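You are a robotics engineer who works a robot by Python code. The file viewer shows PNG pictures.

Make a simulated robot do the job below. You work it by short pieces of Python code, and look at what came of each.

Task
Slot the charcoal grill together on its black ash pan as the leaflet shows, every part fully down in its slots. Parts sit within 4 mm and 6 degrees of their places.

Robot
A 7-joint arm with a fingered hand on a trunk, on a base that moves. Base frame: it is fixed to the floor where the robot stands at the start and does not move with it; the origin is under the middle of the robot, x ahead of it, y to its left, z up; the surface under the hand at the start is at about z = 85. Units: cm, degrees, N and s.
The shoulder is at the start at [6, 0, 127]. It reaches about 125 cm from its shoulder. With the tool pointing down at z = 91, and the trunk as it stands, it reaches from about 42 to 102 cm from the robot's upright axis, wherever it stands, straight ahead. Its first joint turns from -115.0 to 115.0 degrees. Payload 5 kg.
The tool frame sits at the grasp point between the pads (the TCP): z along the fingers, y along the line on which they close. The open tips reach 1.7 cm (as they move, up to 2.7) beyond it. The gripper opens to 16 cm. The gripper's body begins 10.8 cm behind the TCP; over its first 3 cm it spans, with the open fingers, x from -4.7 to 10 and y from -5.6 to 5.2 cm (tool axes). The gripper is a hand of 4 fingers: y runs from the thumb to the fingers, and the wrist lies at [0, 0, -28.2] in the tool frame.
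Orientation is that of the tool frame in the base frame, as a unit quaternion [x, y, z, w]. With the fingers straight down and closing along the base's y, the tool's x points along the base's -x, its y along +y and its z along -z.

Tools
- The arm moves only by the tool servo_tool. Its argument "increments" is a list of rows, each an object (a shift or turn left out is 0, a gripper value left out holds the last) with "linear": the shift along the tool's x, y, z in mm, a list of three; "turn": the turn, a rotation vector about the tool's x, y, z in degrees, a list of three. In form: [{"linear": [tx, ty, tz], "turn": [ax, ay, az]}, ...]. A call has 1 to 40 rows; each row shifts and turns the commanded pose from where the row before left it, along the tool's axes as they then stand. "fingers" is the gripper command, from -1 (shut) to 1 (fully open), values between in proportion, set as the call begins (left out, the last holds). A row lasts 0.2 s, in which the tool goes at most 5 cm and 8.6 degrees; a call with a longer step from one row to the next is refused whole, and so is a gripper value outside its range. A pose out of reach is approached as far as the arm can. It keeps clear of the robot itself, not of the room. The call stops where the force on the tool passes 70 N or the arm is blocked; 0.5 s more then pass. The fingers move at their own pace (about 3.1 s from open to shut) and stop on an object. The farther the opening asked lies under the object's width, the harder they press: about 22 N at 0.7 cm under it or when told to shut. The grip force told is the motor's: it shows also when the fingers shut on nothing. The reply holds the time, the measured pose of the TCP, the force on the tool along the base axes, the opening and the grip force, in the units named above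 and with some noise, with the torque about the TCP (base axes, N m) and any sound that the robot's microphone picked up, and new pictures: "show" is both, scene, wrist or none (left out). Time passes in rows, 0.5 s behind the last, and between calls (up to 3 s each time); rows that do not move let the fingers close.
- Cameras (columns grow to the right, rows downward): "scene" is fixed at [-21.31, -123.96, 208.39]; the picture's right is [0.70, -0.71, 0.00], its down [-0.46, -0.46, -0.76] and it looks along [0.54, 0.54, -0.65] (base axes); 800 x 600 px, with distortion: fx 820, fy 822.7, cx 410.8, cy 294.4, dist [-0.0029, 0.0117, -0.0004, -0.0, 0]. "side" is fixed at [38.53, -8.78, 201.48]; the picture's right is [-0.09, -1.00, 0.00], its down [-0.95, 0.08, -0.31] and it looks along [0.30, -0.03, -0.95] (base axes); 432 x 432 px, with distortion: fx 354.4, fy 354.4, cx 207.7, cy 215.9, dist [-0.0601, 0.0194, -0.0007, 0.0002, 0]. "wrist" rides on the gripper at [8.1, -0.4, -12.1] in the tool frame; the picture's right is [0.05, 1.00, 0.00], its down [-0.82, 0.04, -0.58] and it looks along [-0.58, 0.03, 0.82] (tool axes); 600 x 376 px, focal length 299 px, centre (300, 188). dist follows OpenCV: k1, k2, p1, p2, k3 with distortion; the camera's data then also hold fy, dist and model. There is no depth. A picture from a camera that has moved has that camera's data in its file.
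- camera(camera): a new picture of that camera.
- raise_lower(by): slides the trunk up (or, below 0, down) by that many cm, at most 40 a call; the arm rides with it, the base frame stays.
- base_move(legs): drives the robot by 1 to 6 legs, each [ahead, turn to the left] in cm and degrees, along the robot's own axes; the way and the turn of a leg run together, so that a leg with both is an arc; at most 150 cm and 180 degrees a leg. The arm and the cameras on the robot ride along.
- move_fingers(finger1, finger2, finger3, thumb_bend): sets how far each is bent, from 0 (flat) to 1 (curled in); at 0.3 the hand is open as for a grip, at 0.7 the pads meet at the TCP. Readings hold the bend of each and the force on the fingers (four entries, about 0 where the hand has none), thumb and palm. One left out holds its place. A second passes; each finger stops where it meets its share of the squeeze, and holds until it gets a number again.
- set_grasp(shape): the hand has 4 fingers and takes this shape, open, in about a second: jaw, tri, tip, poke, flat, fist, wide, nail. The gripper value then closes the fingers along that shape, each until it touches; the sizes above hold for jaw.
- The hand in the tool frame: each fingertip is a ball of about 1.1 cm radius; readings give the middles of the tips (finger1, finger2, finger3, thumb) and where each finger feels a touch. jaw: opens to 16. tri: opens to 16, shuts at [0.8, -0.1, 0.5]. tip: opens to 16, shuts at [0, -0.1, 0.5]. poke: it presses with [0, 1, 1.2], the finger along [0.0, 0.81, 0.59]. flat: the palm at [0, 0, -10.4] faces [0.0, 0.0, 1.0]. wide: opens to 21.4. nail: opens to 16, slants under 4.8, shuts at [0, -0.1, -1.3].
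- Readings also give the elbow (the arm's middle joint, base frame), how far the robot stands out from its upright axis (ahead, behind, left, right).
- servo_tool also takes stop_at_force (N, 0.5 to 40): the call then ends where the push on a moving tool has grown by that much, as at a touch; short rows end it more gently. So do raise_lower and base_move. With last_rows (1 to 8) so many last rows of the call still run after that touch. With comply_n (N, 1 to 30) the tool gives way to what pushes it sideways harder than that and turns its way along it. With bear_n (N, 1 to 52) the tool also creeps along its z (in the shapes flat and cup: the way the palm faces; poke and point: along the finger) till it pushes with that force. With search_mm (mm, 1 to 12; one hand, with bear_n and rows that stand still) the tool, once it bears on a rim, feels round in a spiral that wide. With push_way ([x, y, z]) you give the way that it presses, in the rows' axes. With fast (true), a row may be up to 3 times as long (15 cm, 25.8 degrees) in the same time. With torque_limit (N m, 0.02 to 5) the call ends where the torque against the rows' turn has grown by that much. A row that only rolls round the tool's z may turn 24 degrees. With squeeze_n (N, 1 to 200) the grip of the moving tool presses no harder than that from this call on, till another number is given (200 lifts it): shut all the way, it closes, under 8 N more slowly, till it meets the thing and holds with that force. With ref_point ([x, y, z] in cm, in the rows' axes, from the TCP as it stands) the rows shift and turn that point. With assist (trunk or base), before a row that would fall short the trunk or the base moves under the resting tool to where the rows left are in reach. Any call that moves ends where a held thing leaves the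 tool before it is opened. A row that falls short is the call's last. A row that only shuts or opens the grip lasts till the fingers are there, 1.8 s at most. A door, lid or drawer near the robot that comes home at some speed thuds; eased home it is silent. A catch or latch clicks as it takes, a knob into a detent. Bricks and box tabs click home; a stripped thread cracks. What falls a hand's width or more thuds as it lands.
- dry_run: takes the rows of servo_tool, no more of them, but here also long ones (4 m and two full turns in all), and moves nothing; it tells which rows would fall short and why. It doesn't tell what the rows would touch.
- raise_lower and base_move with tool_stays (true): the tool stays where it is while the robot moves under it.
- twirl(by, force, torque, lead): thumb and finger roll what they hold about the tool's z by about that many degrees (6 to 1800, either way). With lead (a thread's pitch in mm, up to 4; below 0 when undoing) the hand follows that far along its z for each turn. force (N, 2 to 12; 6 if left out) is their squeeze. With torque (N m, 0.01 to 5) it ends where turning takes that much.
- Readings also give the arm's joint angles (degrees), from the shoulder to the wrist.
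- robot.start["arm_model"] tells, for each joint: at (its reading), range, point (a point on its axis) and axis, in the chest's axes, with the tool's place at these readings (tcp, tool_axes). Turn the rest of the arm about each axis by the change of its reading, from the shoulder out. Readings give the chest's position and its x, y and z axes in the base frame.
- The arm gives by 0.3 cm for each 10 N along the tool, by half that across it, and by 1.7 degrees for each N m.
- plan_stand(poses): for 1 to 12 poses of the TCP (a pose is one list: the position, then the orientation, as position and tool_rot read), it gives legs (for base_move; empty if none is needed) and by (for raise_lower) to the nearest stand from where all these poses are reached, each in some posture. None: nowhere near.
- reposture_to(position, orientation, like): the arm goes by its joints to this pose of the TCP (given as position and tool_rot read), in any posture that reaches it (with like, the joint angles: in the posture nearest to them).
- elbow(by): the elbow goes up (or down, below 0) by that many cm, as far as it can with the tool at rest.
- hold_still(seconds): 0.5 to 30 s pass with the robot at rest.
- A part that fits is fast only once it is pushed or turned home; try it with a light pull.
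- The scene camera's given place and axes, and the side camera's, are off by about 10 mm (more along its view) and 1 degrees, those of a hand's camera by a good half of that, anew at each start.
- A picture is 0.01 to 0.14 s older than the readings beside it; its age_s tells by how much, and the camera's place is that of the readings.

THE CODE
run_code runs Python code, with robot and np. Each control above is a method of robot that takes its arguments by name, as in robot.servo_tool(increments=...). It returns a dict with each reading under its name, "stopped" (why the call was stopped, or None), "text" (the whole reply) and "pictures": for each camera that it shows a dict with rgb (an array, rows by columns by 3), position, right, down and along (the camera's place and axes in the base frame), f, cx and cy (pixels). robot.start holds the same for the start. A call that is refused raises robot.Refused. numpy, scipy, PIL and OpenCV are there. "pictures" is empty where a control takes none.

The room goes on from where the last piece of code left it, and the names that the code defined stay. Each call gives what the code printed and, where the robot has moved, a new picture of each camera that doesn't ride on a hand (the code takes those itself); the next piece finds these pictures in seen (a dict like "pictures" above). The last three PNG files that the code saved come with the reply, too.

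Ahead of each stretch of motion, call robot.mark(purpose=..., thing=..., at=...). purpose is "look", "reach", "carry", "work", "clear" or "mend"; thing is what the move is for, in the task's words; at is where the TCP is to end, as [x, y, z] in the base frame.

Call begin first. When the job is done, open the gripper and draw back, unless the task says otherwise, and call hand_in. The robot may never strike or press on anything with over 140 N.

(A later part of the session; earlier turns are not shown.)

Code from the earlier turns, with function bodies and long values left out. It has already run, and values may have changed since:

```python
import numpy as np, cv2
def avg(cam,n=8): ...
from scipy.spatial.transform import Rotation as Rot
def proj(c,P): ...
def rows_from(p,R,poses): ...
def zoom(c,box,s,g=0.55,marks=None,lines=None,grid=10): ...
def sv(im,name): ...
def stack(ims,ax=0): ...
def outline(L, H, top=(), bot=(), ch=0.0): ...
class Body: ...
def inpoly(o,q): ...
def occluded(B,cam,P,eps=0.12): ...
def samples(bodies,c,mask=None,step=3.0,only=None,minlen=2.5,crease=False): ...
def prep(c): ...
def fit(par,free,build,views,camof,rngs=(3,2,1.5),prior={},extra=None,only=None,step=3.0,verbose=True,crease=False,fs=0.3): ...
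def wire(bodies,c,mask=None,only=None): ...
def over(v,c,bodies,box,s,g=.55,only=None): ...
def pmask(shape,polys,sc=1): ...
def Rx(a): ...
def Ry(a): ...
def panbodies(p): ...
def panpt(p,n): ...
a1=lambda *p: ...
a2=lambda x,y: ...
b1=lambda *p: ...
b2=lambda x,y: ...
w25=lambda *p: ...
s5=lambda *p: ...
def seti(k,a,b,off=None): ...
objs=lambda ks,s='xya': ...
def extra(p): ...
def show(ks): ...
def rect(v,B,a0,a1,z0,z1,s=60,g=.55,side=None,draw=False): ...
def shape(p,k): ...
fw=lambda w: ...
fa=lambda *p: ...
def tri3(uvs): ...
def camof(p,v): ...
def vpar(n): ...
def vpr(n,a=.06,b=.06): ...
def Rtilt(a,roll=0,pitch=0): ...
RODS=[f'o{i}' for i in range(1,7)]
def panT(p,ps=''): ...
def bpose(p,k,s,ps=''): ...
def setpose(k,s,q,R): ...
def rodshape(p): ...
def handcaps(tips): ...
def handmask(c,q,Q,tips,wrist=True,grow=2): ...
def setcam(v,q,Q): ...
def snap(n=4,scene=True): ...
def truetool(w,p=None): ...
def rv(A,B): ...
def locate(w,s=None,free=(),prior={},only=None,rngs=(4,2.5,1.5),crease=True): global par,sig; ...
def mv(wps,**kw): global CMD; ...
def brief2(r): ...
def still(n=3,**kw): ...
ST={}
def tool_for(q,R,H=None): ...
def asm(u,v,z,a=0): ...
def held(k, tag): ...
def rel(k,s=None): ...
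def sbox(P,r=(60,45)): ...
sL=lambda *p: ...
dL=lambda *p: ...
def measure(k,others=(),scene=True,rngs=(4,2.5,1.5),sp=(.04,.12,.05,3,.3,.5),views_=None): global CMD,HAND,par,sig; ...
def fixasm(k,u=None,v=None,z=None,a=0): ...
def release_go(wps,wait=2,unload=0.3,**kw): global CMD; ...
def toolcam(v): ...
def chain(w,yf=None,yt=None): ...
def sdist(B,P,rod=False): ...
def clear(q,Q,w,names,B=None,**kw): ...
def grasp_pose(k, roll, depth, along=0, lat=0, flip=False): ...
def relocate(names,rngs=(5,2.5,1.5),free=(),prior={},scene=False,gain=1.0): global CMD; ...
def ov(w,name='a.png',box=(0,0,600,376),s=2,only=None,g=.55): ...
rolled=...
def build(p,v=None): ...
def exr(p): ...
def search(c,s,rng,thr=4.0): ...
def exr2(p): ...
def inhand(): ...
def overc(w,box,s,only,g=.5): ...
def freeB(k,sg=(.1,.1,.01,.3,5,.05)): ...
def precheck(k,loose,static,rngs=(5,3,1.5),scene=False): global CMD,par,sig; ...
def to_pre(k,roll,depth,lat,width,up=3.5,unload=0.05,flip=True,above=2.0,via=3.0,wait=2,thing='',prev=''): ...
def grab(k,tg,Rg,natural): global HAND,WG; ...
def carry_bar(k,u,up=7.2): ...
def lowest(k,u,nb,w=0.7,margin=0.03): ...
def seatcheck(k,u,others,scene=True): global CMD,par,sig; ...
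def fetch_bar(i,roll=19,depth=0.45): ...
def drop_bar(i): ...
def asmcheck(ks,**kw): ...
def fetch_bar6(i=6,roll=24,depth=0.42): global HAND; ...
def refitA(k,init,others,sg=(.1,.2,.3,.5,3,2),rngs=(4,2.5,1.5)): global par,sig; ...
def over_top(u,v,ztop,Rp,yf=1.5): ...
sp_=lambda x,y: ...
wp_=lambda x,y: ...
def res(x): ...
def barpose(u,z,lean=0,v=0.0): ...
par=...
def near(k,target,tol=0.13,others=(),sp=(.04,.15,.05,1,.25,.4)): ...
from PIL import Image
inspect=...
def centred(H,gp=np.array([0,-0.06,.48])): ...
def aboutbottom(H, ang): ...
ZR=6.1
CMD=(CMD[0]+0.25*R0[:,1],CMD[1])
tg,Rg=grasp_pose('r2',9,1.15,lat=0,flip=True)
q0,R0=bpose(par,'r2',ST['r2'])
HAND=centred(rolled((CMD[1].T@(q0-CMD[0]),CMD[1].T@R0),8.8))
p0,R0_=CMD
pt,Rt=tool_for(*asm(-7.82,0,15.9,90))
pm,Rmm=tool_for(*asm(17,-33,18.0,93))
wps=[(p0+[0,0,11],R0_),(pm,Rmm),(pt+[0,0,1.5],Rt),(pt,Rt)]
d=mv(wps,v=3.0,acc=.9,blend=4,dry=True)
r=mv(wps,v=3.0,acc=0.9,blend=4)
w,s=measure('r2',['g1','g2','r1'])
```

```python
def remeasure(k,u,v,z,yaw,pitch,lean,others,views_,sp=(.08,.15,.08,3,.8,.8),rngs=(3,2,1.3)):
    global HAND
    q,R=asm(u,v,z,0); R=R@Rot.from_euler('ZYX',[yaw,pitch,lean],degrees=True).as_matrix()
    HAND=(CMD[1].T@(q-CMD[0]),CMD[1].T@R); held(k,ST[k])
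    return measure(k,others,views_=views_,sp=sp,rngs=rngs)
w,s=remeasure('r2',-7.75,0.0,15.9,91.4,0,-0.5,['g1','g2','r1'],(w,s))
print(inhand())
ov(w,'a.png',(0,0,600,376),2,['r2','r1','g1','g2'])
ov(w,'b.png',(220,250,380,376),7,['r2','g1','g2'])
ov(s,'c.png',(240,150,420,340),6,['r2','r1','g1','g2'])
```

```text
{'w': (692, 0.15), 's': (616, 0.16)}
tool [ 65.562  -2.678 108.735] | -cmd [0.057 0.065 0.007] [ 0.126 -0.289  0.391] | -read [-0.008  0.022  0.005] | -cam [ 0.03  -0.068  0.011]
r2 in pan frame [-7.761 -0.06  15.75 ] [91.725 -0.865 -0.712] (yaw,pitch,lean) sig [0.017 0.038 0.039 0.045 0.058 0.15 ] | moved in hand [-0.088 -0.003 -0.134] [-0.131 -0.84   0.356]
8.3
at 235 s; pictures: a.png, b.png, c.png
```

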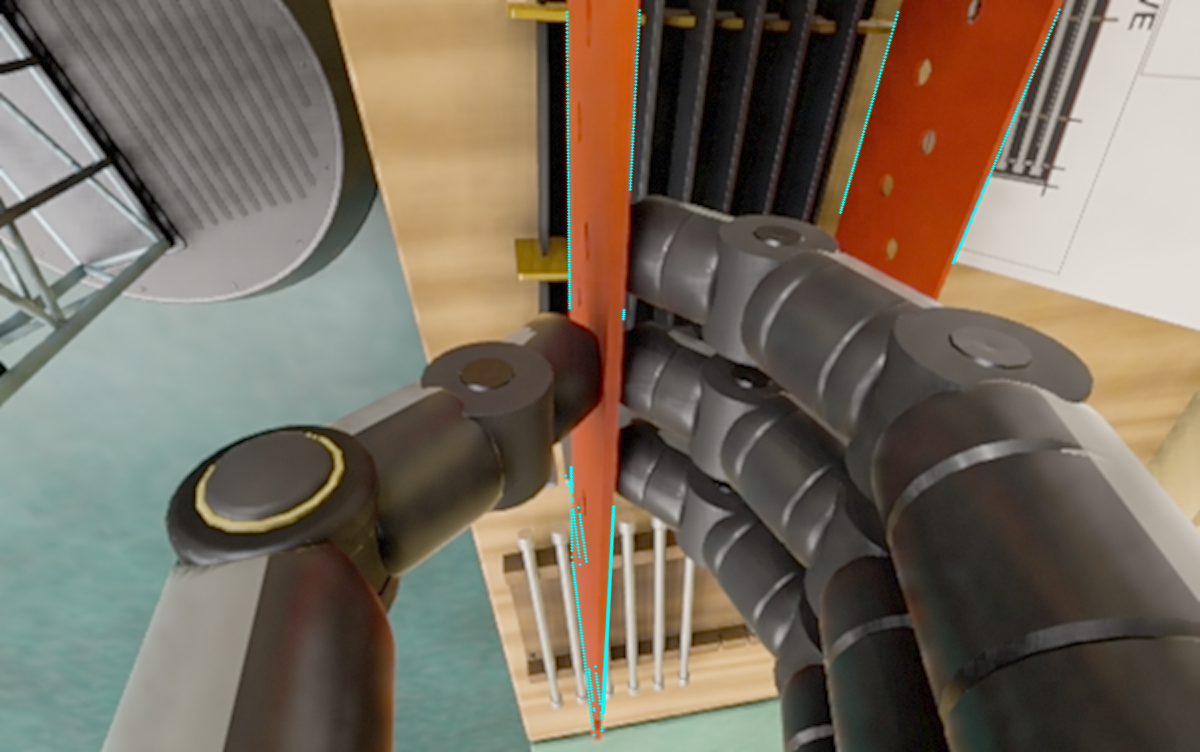

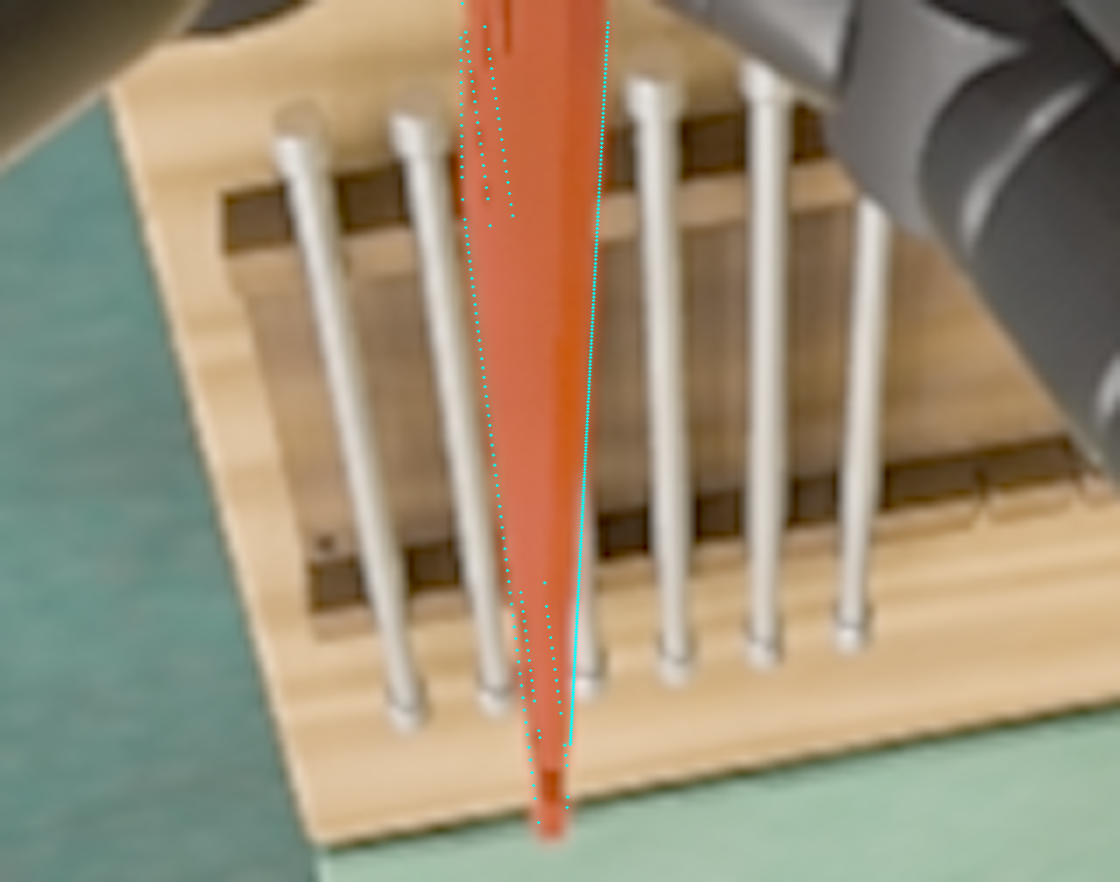

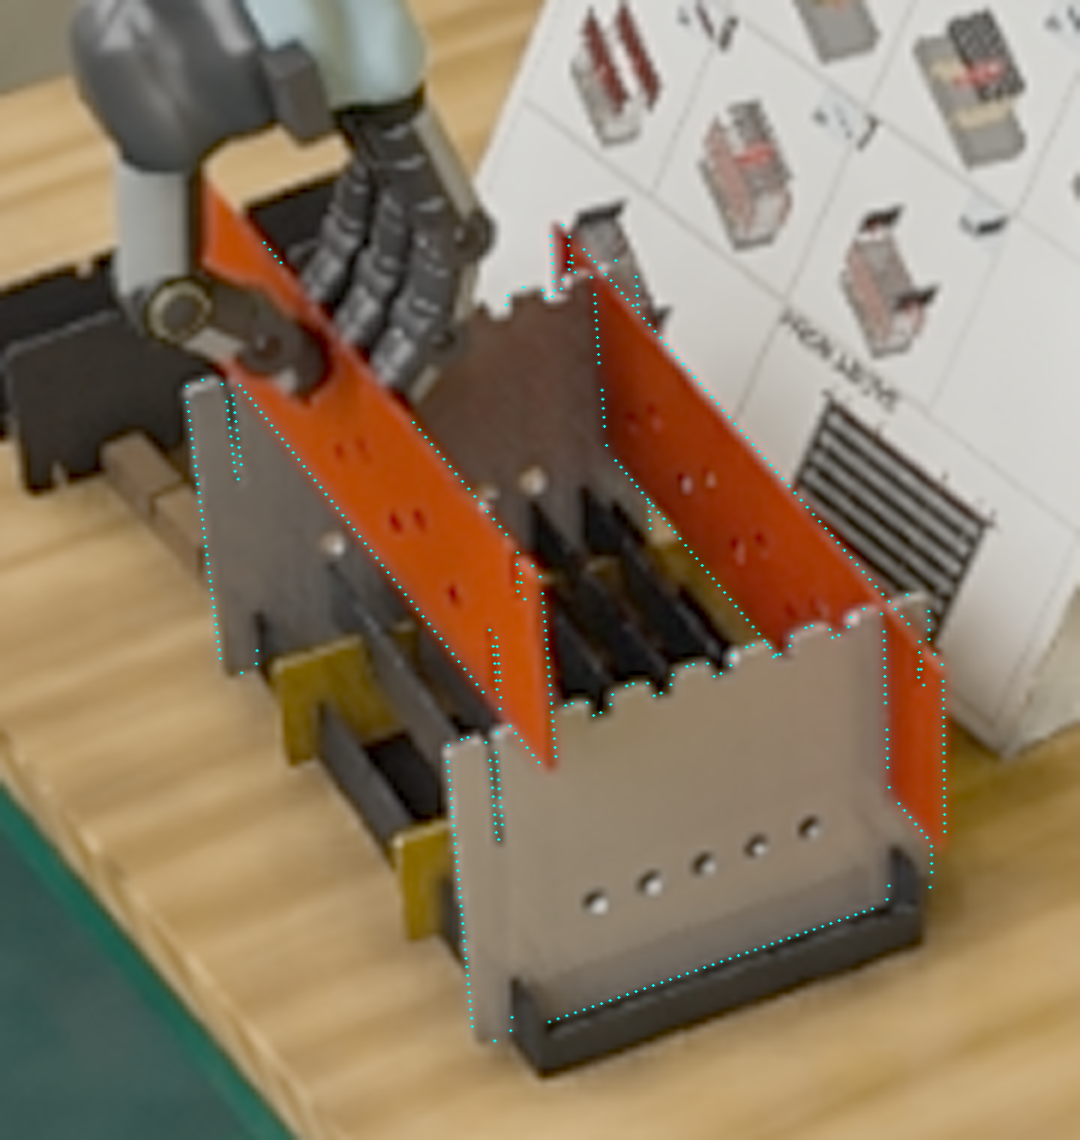

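```python
pt,Rt=tool_for(*asm(-7.82,0,15.1,90))
r=mv([(pt,Rt)],v=0.8)
w,s,ok=near('r2',(-7.82,0),0.13,['g1','g2','r1'])
q,e=rel('r2'); print(ok,inhand())
if ok and abs(e[0]-90)<0.5:
    p1,R1=tool_for(*asm(-7.82,0,12.6,90))
    r=mv([(p1,R1)],v=0.5,stop_at_force=5)
    print(r['stopped'],r['force'],r['moment'])
    w,s=measure('r2',['g1','g2','r1'],sp=(.04,.15,.05,1,.25,.4),rngs=(3,2,1.3))
ov(w,'a.png',(0,0,600,376),2,['r2','r1','g1','g2'])
ov(s,'c.png',(240,150,420,340),6,['r2','r1','g1','g2'])
```

```text
t 236.0 pos [65.72, -2.63, 108.11] cmd [ 65.655  -2.517 108.081] F [0.1, -0.1, -6.4] M [0.06, 0.01, 0.0] w 0.25 gf 22.5 ff [5.6, 4.9, 5.4, 0.0, 15.8, 0.0] tips [[0.67, 0.51], [0.82, 0.46], [0.93, 0.53], [-1.29, 0.23]] j7 24.5 
    touch: [[2.96, -0.18, 0.45], [0.0, 0.07, 0.48], [-3.14, 0.08, 0.43], [-0.04, -0.29, 0.35]]
{'w': (692, 0.15), 's': (608, 0.16)}
tool [ 65.673  -2.49  108.069] | -cmd [ 0.017  0.027 -0.012] [-0.134 -0.028 -0.331] | -read [-0.047  0.14  -0.041] | -cam [ 0.019  0.033 -0.108]
r2 in pan frame [-7.83   0.012 15.069] [89.664  0.403  0.135] (yaw,pitch,lean) sig [0.014 0.03  0.033 0.038 0.052 0.128] | moved in hand [-0.003  0.026 -0.019] [ 0.201  0.283 -0.005]
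True 8.5
t 237.3 pos [65.64, -2.65, 105.59] cmd [ 65.643  -2.551 105.602] F [0.2, 0.7, -6.4] M [0.05, -0.02, 0.0] w 0.2 gf 22.3 ff [5.9, 4.5, 5.7, 0.0, 16.3, 0.1] tips [[0.67, 0.51], [0.8, 0.61], [0.93, 0.53], [-1.29, 0.23]] j7 23.7 
    touch: [[3.04, -0.13, 0.46], [-0.05, 0.02, 0.45], [-3.13, 0.05, 0.3], [0.05, -0.24, 0.4]]
None [0.2, 0.7, -6.4] [0.05, -0.02, 0.0]
{'w': (735, 0.18), 's': (597, 0.17)}
tool [ 65.705  -2.618 105.591] | -cmd [ 0.062 -0.067 -0.011] [ 0.047 -0.005  0.133] | -read [0.065 0.032 0.001] | -cam [-0.072 -0.115  0.095]
r2 in pan frame [-7.776 -0.055 12.583] [90.191  0.117  0.286] (yaw,pitch,lean) sig [0.012 0.028 0.032 0.037 0.051 0.13 ] | moved in hand [-0.014  0.034 -0.006] [0.278 0.165 0.057]
at 237 s; pictures: scene, side, a.png, c.png
```

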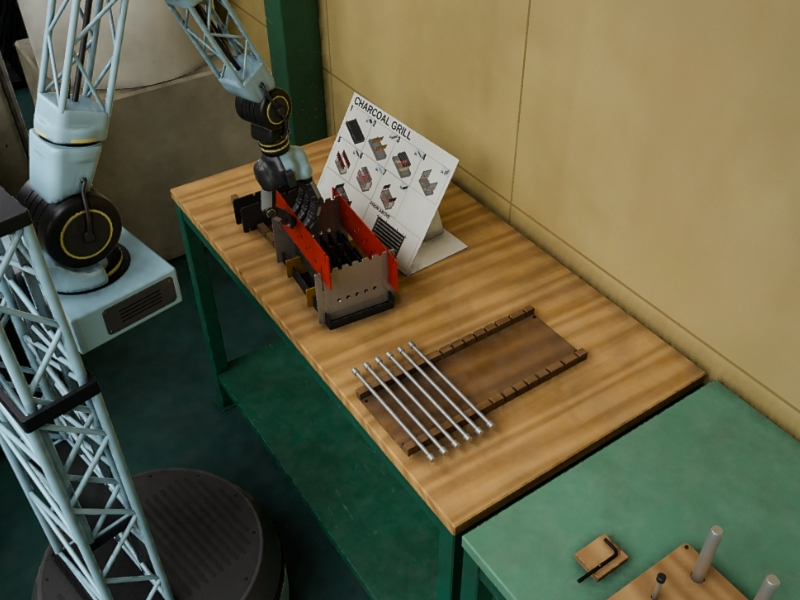

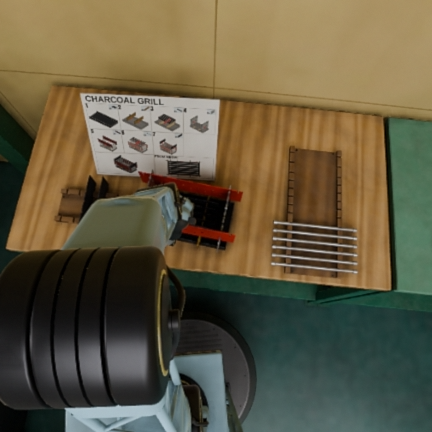

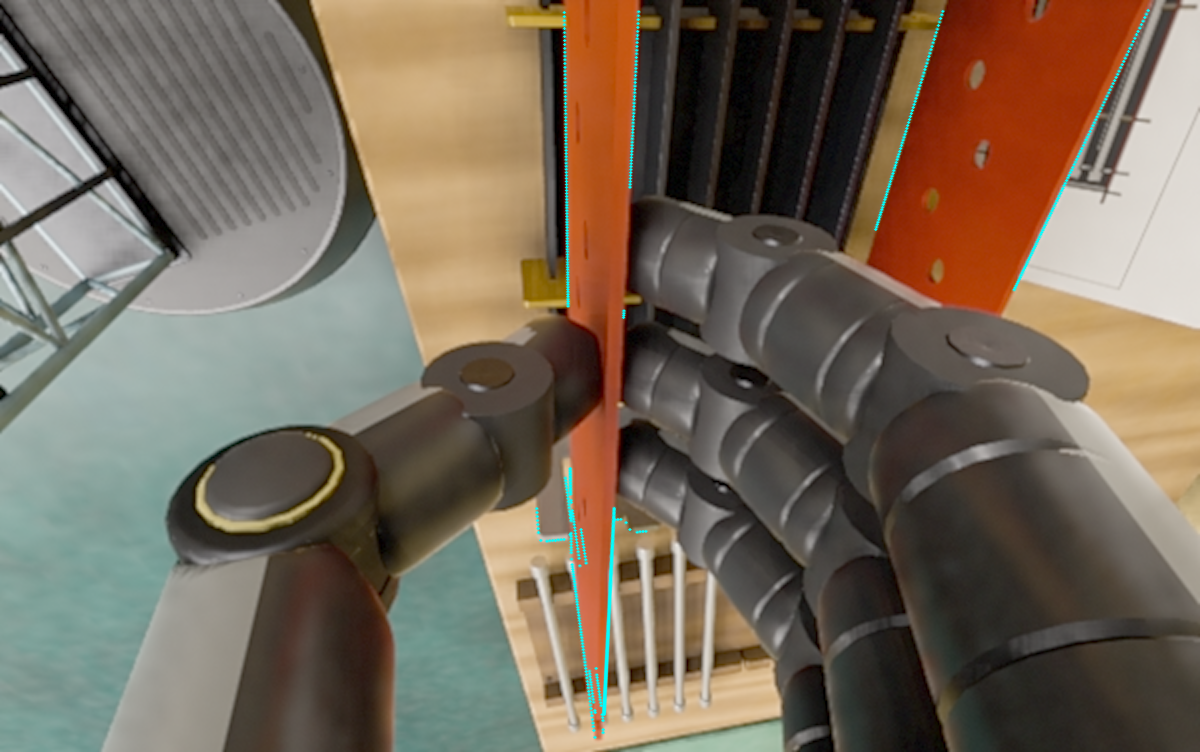

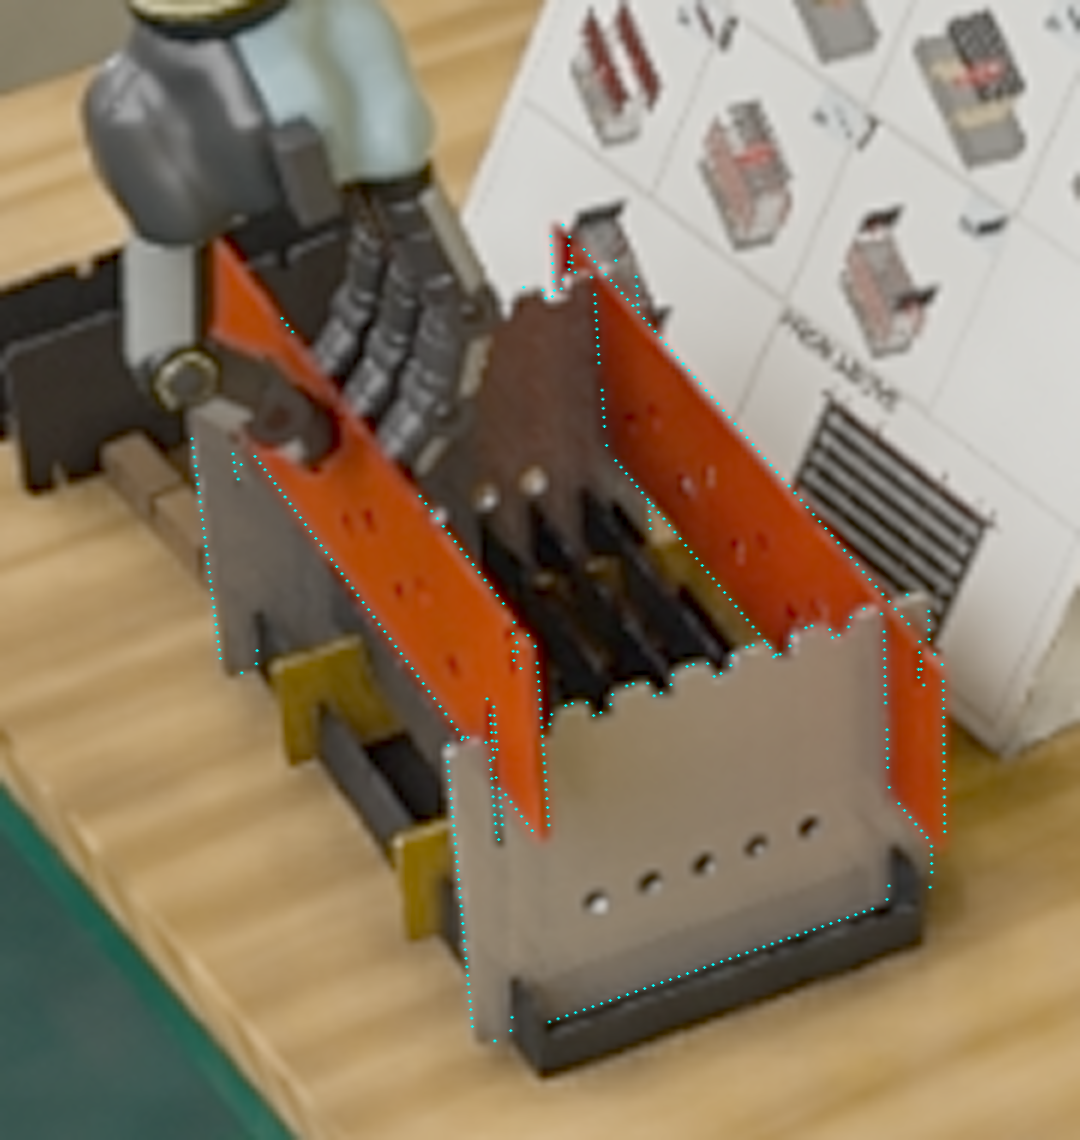

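```python
p1,R1=tool_for(*asm(-7.83,0,11.8,90)); p2,R2=tool_for(*asm(-7.83,0,5.7,90))
r=mv([(p1,R1),(p2,R2)],v=0.5,stop_at_force=10)
print(r['stopped'],r['force'],r['moment'])
w,s=measure('r2',['g1','g2','r1'],sp=(.06,.15,.15,1,.5,.4),rngs=(3,2,1.3))
ov(w,'a.png',(0,0,600,376),2,['r2','r1','g1','g2'])
ov(s,'c.png',(240,150,420,340),6,['r2','r1','g1','g2'])
```

```text
t 240.9 pos [65.55, -2.69, 98.82] cmd [65.566 -2.53  98.875] F [1.7, 1.0, -4.9] M [0.03, 0.02, 0.0] w 0.19 gf 21.8 ff [6.9, 5.4, 6.4, 0.0, 17.3, 0.0] tips [[0.67, 0.51], [0.8, 0.61], [0.93, 0.53], [-1.18, 0.3]] j7 25.6 STOP stopped in row 14: the force on the tool changed by as much as was asked; the commanded pose now lies on the row's line, as far along as the tool got
    touch: [[3.01, -0.11, 0.45], [0.01, 0.02, 0.54], [-3.09, 0.12, 0.39], [-0.04, -0.28, 0.35]]
stopped in row 14: the force on the tool changed by as much as was asked; the commanded pose now lies on the row's line, as far along as the tool got [1.7, 1.0, -4.9] [0.03, 0.02, 0.0]
{'w': (541, 0.15), 's': (553, 0.15)}
tool [65.568 -2.618 98.938] | -cmd [ 0.002 -0.088  0.063] [-0.011 -0.09  -0.001] | -read [0.018 0.072 0.118] | -cam [-0.014 -0.248  0.009]
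r2 in pan frame [-7.858 -0.098  5.998] [89.861  0.451  0.14 ] (yaw,pitch,lean) sig [0.013 0.04  0.047 0.051 0.063 0.177] | moved in hand [-0.024 -0.021  0.068] [ 0.066  0.471 -0.226]
at 241 s; pictures: scene, side, a.png, c.png
```

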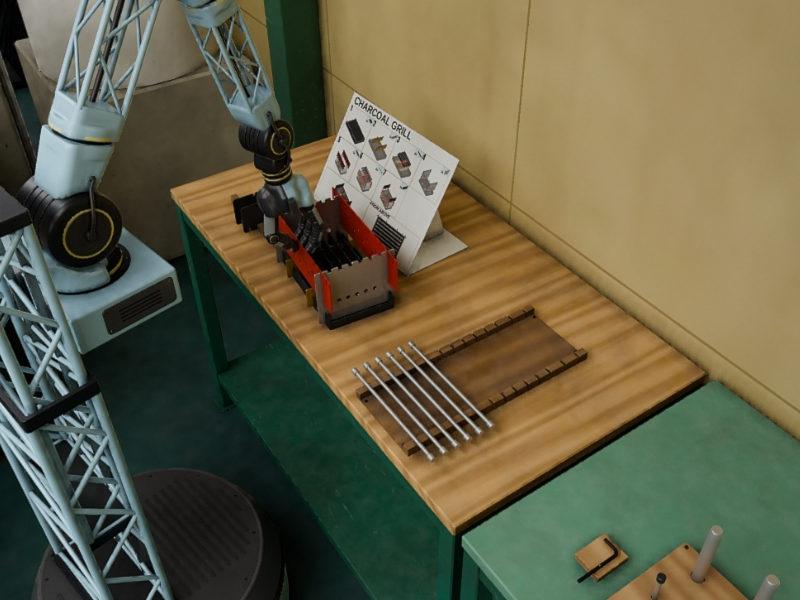

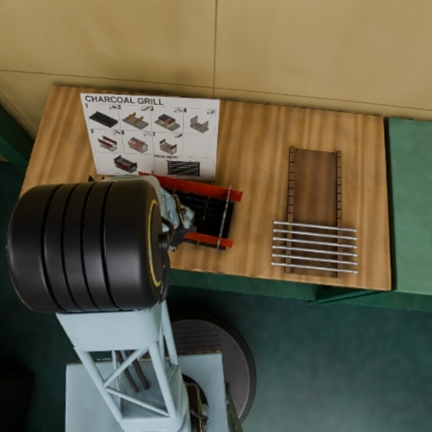

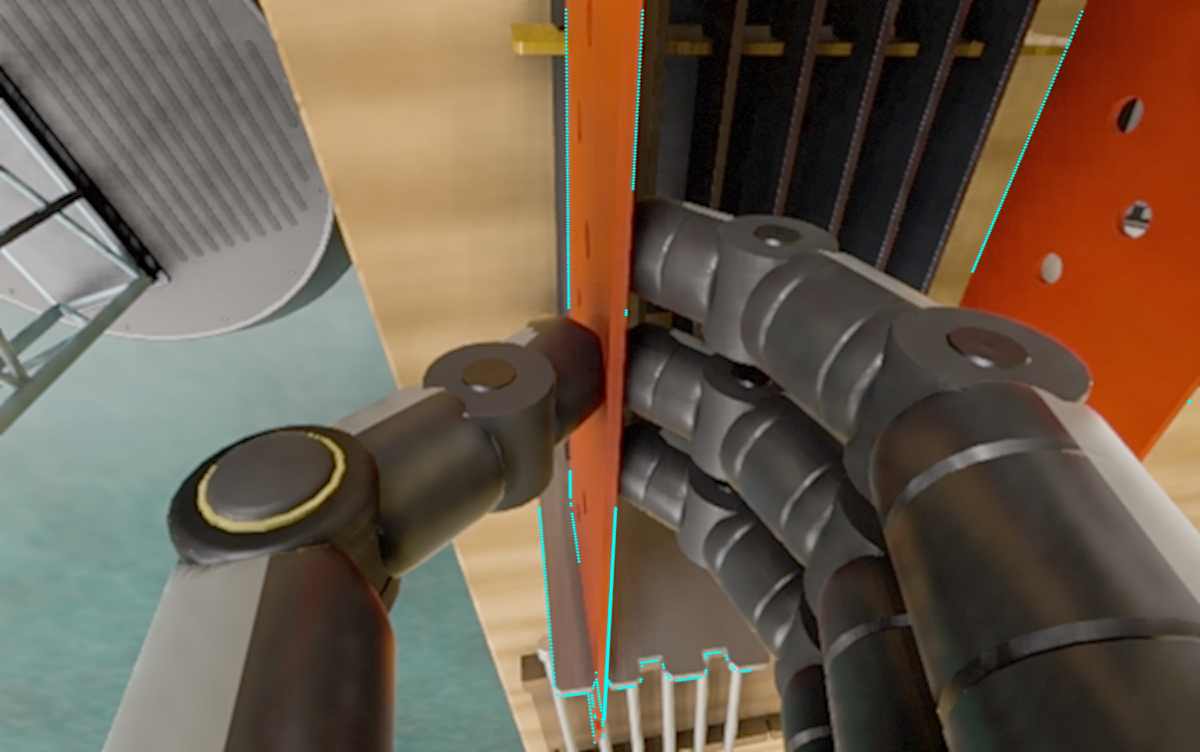

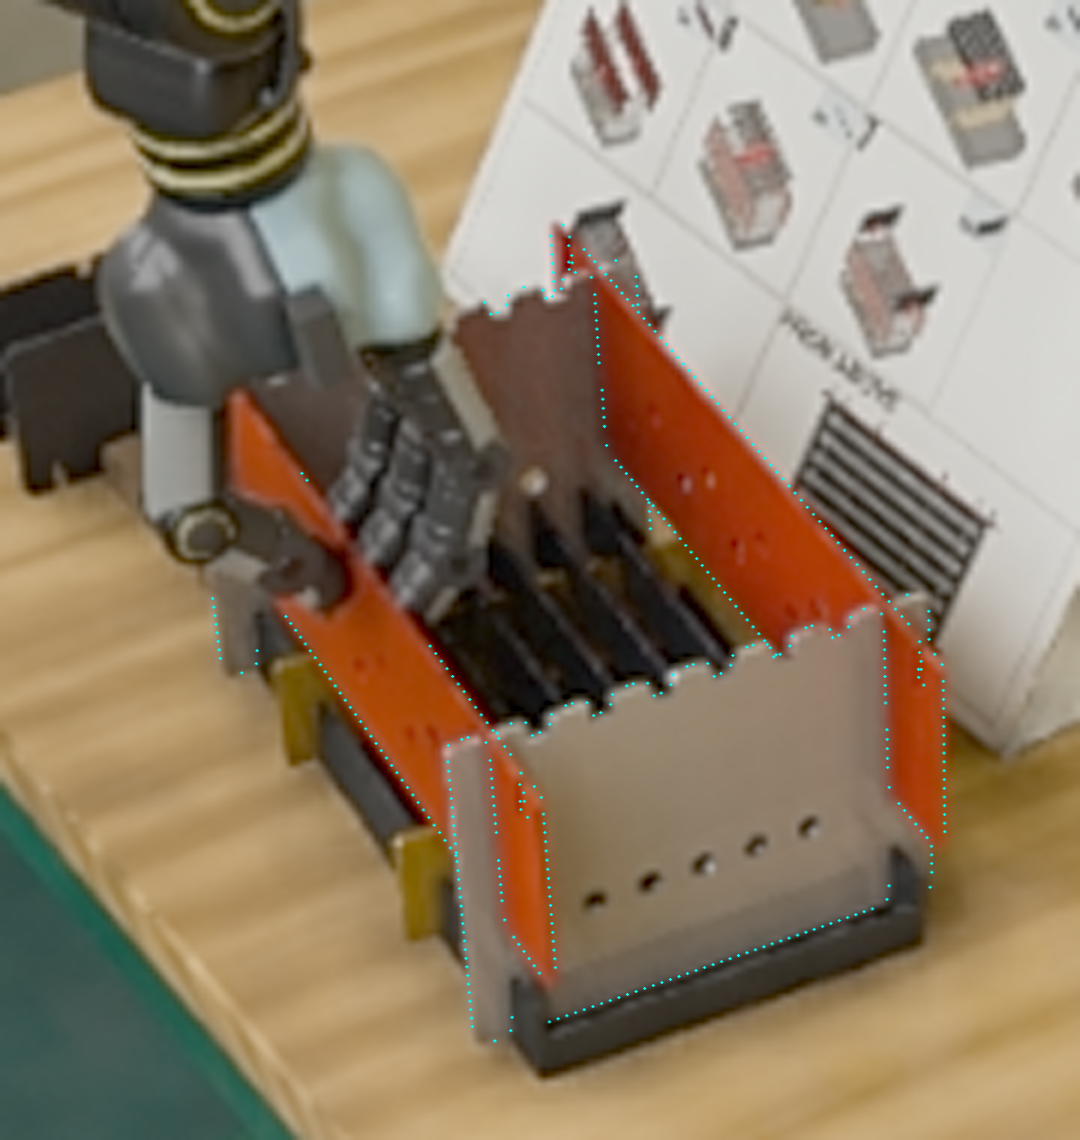

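```python
fixasm('r2',-7.82,0,ZR,90)
def rod_frame(k):
    q,R=bpose(par,k,ST.get(k,'')); return q,R
print(rod_frame('o1'))
def rod_pose(k,roll,hf,lf,wd,along=0):
    q,R=rod_frame(k); x=R[:,0].copy(); x[2]=0; x/=np.linalg.norm(x); up=np.array([0,0,1.]); lat=np.cross(x,up)  # lat points away from the robot
    a=np.radians(roll); y=lat*np.cos(a)+up*np.sin(a); z=np.cross(x,y); Q=np.c_[x,y,z]
    return q+along*x+lf*lat+hf*up-Q@np.array([0,1.1+wd/2,.6]),Q
for roll,hf,lf in [(19,.85,1.35),(19,.8,1.35),(21,.9,1.35),(22,.9,1.3),(22,1.0,1.3)]:
    tg,Rg=rod_pose('o1',roll,hf,lf,1.2)
    th=tg+Rg@[0,-1.9,.4]; q,R=rod_frame('o1')
    print(roll,hf,lf,tg,'thumb',(th-q)@np.cross(R[:,0],[0,0,1]),(th-q)[2],clear(tg,Rg,1.2,['o1','o2']))
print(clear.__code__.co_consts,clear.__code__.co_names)
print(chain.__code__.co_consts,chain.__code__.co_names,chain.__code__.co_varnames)
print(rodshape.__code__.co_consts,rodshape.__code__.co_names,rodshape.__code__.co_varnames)
print(Rg, grasp_pose('o1',19,0,flip=True))
```

```text
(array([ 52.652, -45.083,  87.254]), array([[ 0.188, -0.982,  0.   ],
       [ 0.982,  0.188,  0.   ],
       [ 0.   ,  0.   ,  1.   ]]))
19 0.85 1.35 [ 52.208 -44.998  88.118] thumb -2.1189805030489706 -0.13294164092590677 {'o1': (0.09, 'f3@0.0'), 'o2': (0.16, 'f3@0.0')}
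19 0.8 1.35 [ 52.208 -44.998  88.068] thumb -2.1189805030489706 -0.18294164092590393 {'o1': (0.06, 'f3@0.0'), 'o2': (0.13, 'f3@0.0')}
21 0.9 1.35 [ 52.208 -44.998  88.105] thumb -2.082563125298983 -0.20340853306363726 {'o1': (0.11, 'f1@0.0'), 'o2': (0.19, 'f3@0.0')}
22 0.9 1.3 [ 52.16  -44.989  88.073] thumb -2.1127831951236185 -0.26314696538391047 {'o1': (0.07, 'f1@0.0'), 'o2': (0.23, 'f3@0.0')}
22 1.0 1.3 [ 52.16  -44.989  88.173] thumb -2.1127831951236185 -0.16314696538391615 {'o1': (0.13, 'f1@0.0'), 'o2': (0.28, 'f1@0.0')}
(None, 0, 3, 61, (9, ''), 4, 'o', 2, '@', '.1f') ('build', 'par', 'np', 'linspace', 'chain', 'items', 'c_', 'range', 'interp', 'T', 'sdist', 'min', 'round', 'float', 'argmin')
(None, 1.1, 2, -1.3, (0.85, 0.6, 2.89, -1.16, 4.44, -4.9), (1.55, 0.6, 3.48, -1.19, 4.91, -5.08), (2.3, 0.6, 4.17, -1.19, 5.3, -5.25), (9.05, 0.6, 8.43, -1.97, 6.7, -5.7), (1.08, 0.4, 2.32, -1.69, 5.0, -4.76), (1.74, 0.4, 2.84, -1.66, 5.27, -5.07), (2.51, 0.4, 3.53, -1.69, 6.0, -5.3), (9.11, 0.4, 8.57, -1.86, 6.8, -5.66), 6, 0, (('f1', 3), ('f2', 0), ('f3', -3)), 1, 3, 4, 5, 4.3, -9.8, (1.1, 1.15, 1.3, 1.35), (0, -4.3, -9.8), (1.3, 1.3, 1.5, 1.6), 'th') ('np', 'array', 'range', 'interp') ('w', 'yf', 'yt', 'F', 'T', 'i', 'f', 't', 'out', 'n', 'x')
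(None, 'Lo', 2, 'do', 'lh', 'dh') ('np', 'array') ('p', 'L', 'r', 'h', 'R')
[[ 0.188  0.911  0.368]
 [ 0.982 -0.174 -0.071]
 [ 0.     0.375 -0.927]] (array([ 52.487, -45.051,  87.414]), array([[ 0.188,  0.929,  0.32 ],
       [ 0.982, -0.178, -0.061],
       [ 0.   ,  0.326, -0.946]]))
at 241 s; pictures: none, as the robot has not moved
```

```python
p0,R0_=CMD
tg,Rg=rod_pose('o1',19,.88,1.36,1.2)
robot.mark(purpose='clear',thing='second red side plate',at=[float(x) for x in p0+[0,0,4.5]])
r=release_go([(p0+[0,0,4.5],R0_)],wait=4,unload=-0.03,fingers=fw(1.2),v=1.5)
robot.mark(purpose='reach',thing='first grate rod',at=[float(x) for x in tg])
pm=np.r_[(CMD[0][:2]*0.35+tg[:2]*0.65),CMD[0][2]]
wps=[(pm,Rg),(tg+[0,0,6],Rg),(tg+[0,0,2.6],Rg)]
d=mv(wps,v=3.5,blend=5,dry=True); print(d['text'][:200]); assert 'every row' in d['text']
r=mv(wps,v=3.5,blend=5)
w,s=snap(8)
ov(w,'a.png',(0,0,600,376),2,RODS+['K1','K2'])
ov(w,'b.png',(240,260,420,376),6,RODS+['K1','K2'])
print(w['read'][0],w['camread'][0],w['cmd'][0])
```

```text
t 243.8 pos [65.51, -2.46, 103.3] cmd [ 65.568  -2.618 103.438] F [-0.4, 0.0, 0.6] M [0.01, -0.03, -0.02] w 1.15 gf 0.1 ff [0.1, 0.1, 0.0, 0.0, 0.0, 0.0] tips [[1.63, 0.65], [1.62, 0.63], [1.61, 0.68], [-1.76, 0.42]] j7 24.5 
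every row is in reach
fingertips at the last pose, as now bent (base frame): [[54.3, -42.3, 90.4], [53.7, -45.2, 90.5], [53.1, -48.2, 90.4], [50.5, -44.6, 89.6]]
t 248.0 pos [51.86, -45.09, 90.55] cmd [ 52.218 -45.     90.748] F [-1.0, -0.1, -0.1] M [0.01, 0.0, -0.03] w 1.14 gf 0.1 ff [0.0, 0.0, 0.0, 0.0, 0.0, 0.0] tips [[1.63, 0.65], [1.62, 0.63], [1.61, 0.68], [-1.76, 0.42]] j7 -47.2 
[ 51.86 -45.09  90.55] [ 52.01  -44.944  90.582] [ 52.218 -45.     90.748]
at 248 s; pictures: scene, side, a.png, b.png
```

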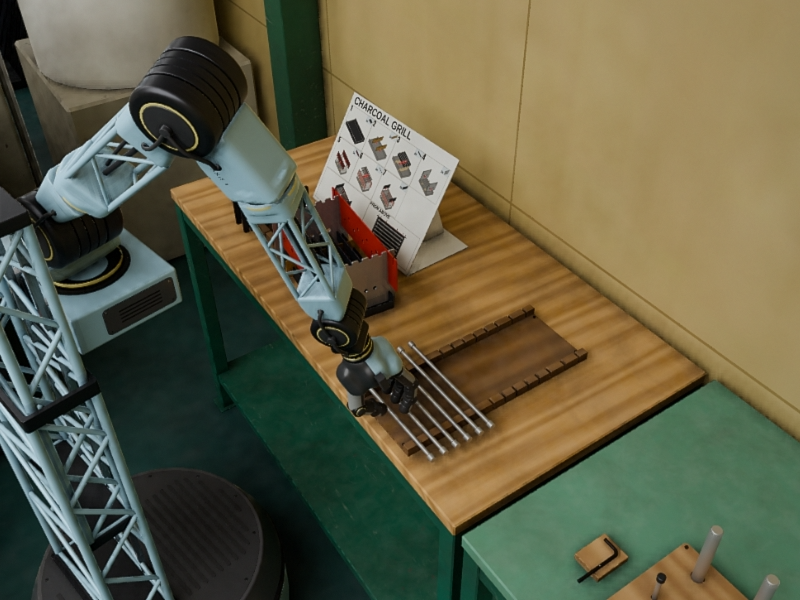

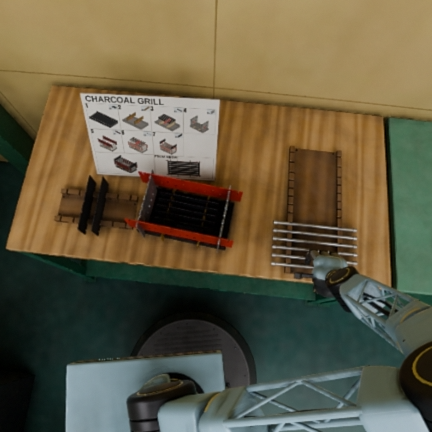

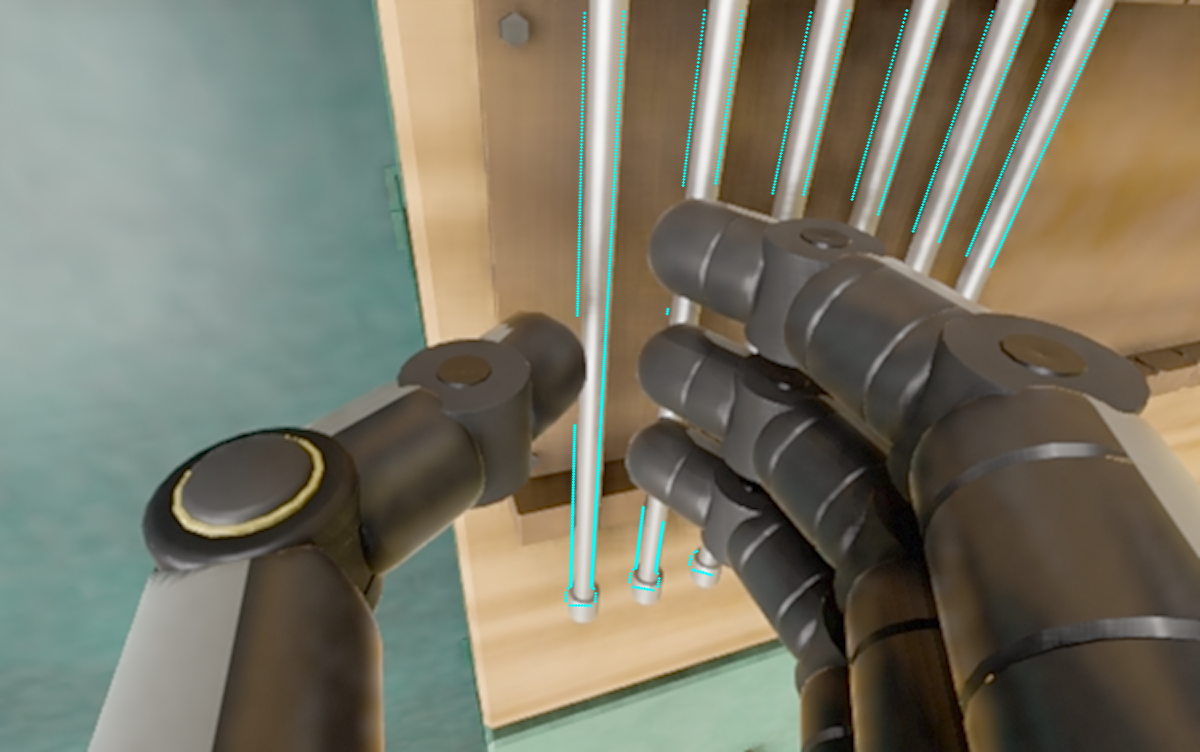

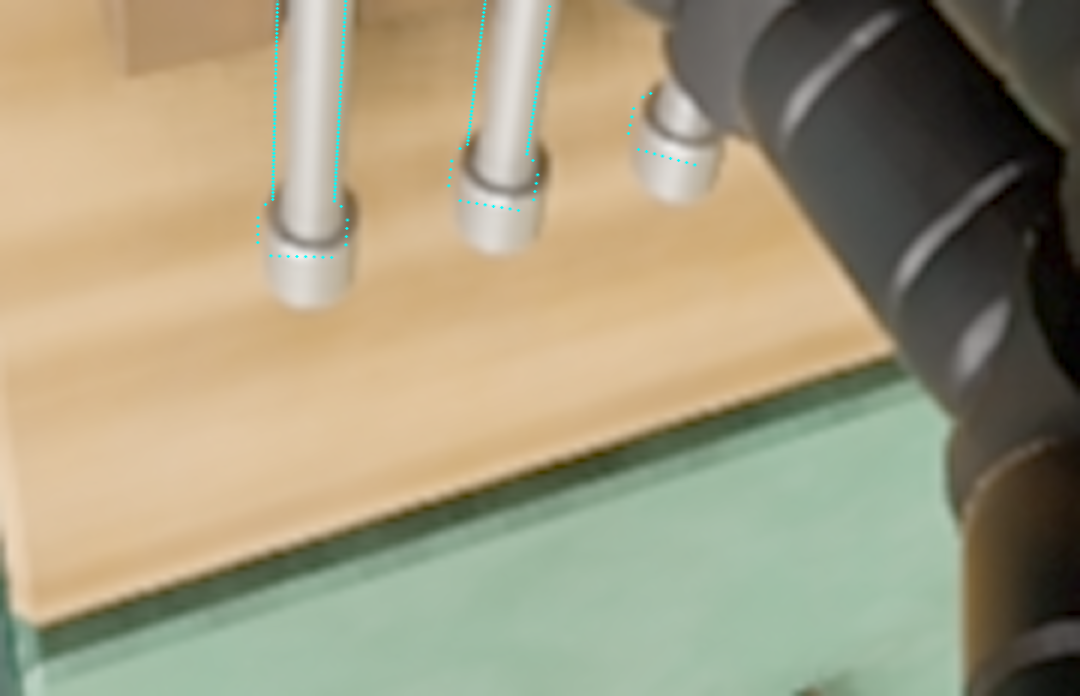

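```python
w['only']=RODS; w['chroma']=True
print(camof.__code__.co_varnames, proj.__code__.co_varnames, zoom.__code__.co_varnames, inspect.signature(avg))
w,s=snap(16)
for v_ in (w,s): v_['only']=RODS
locate(w,None,[],{},RODS,(5,3,1.5))
def circ(c,x,r,n=40):
    a=np.cross(x,[0,0,1.]); a/=np.linalg.norm(a); b=np.cross(a,x); t=np.linspace(0,2*np.pi,n)
    return c+r*(np.outer(np.cos(t),a)+np.outer(np.sin(t),b))
def rodlines(q,x,L,lh,dh,camp,do=.8):
    out=[]
    for sg in(-1,1):
        out+= [circ(q+sg*x*L/2,x,dh/2),circ(q+sg*x*(L/2-lh),x,dh/2)]
    n=np.cross(x,q-camp); n/=np.linalg.norm(n); t=np.linspace(-L/2+lh,L/2-lh,120)
    for sg in(-1,1): out.append(q+np.outer(t,x)+sg*n*do/2)
    return out
from PIL import ImageDraw
def drawrods(view,box,sc,poses,L,lh,dh,g=.6):
    c=camof(view,par) if camof.__code__.co_varnames[0] not in('p','par') else camof(par,view)
    im=np.clip(view['f32'][box[1]:box[3],box[0]:box[2]]/ (255 if view['f32'].max()>2 else 1),0,1)**g
    I=Image.fromarray((im*255).astype('uint8')).resize(((box[2]-box[0])*sc,(box[3]-box[1])*sc),Image.BICUBIC); D=ImageDraw.Draw(I)
    for q,x in poses:
        for P in rodlines(q,x,L,lh,dh,np.array(c['position'])):
            uv=(proj(c,P)+0.5-np.array(box[:2]))*sc
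            for a,b in uv: D.ellipse([a-.8,b-.8,a+.8,b+.8],fill=(255,0,60))
    return I
poses=[(bpose(par,k,'')[0],bpose(par,k,'')[1][:,0]) for k in RODS]
drawrods(w,(260,270,380,325),10,poses,27.8,1.15,1.2).save('/tmp/a.png')
drawrods(s,(415,405,505,470),12,poses,27.8,1.15,1.2).save('/tmp/b.png')
drawrods(s,(385,330,435,370),16,poses,27.8,1.15,1.2).save('/tmp/c.png')
```

```text
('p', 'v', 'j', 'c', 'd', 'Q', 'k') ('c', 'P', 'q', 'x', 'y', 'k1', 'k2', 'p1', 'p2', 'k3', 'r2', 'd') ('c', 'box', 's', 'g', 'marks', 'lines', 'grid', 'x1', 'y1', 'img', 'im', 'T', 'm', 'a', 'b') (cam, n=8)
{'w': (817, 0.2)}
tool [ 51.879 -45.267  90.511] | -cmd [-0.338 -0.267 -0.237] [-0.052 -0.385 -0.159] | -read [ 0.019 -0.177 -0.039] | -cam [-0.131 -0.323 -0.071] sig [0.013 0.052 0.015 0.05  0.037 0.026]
at 248 s; pictures: a.png, b.png, c.png
```

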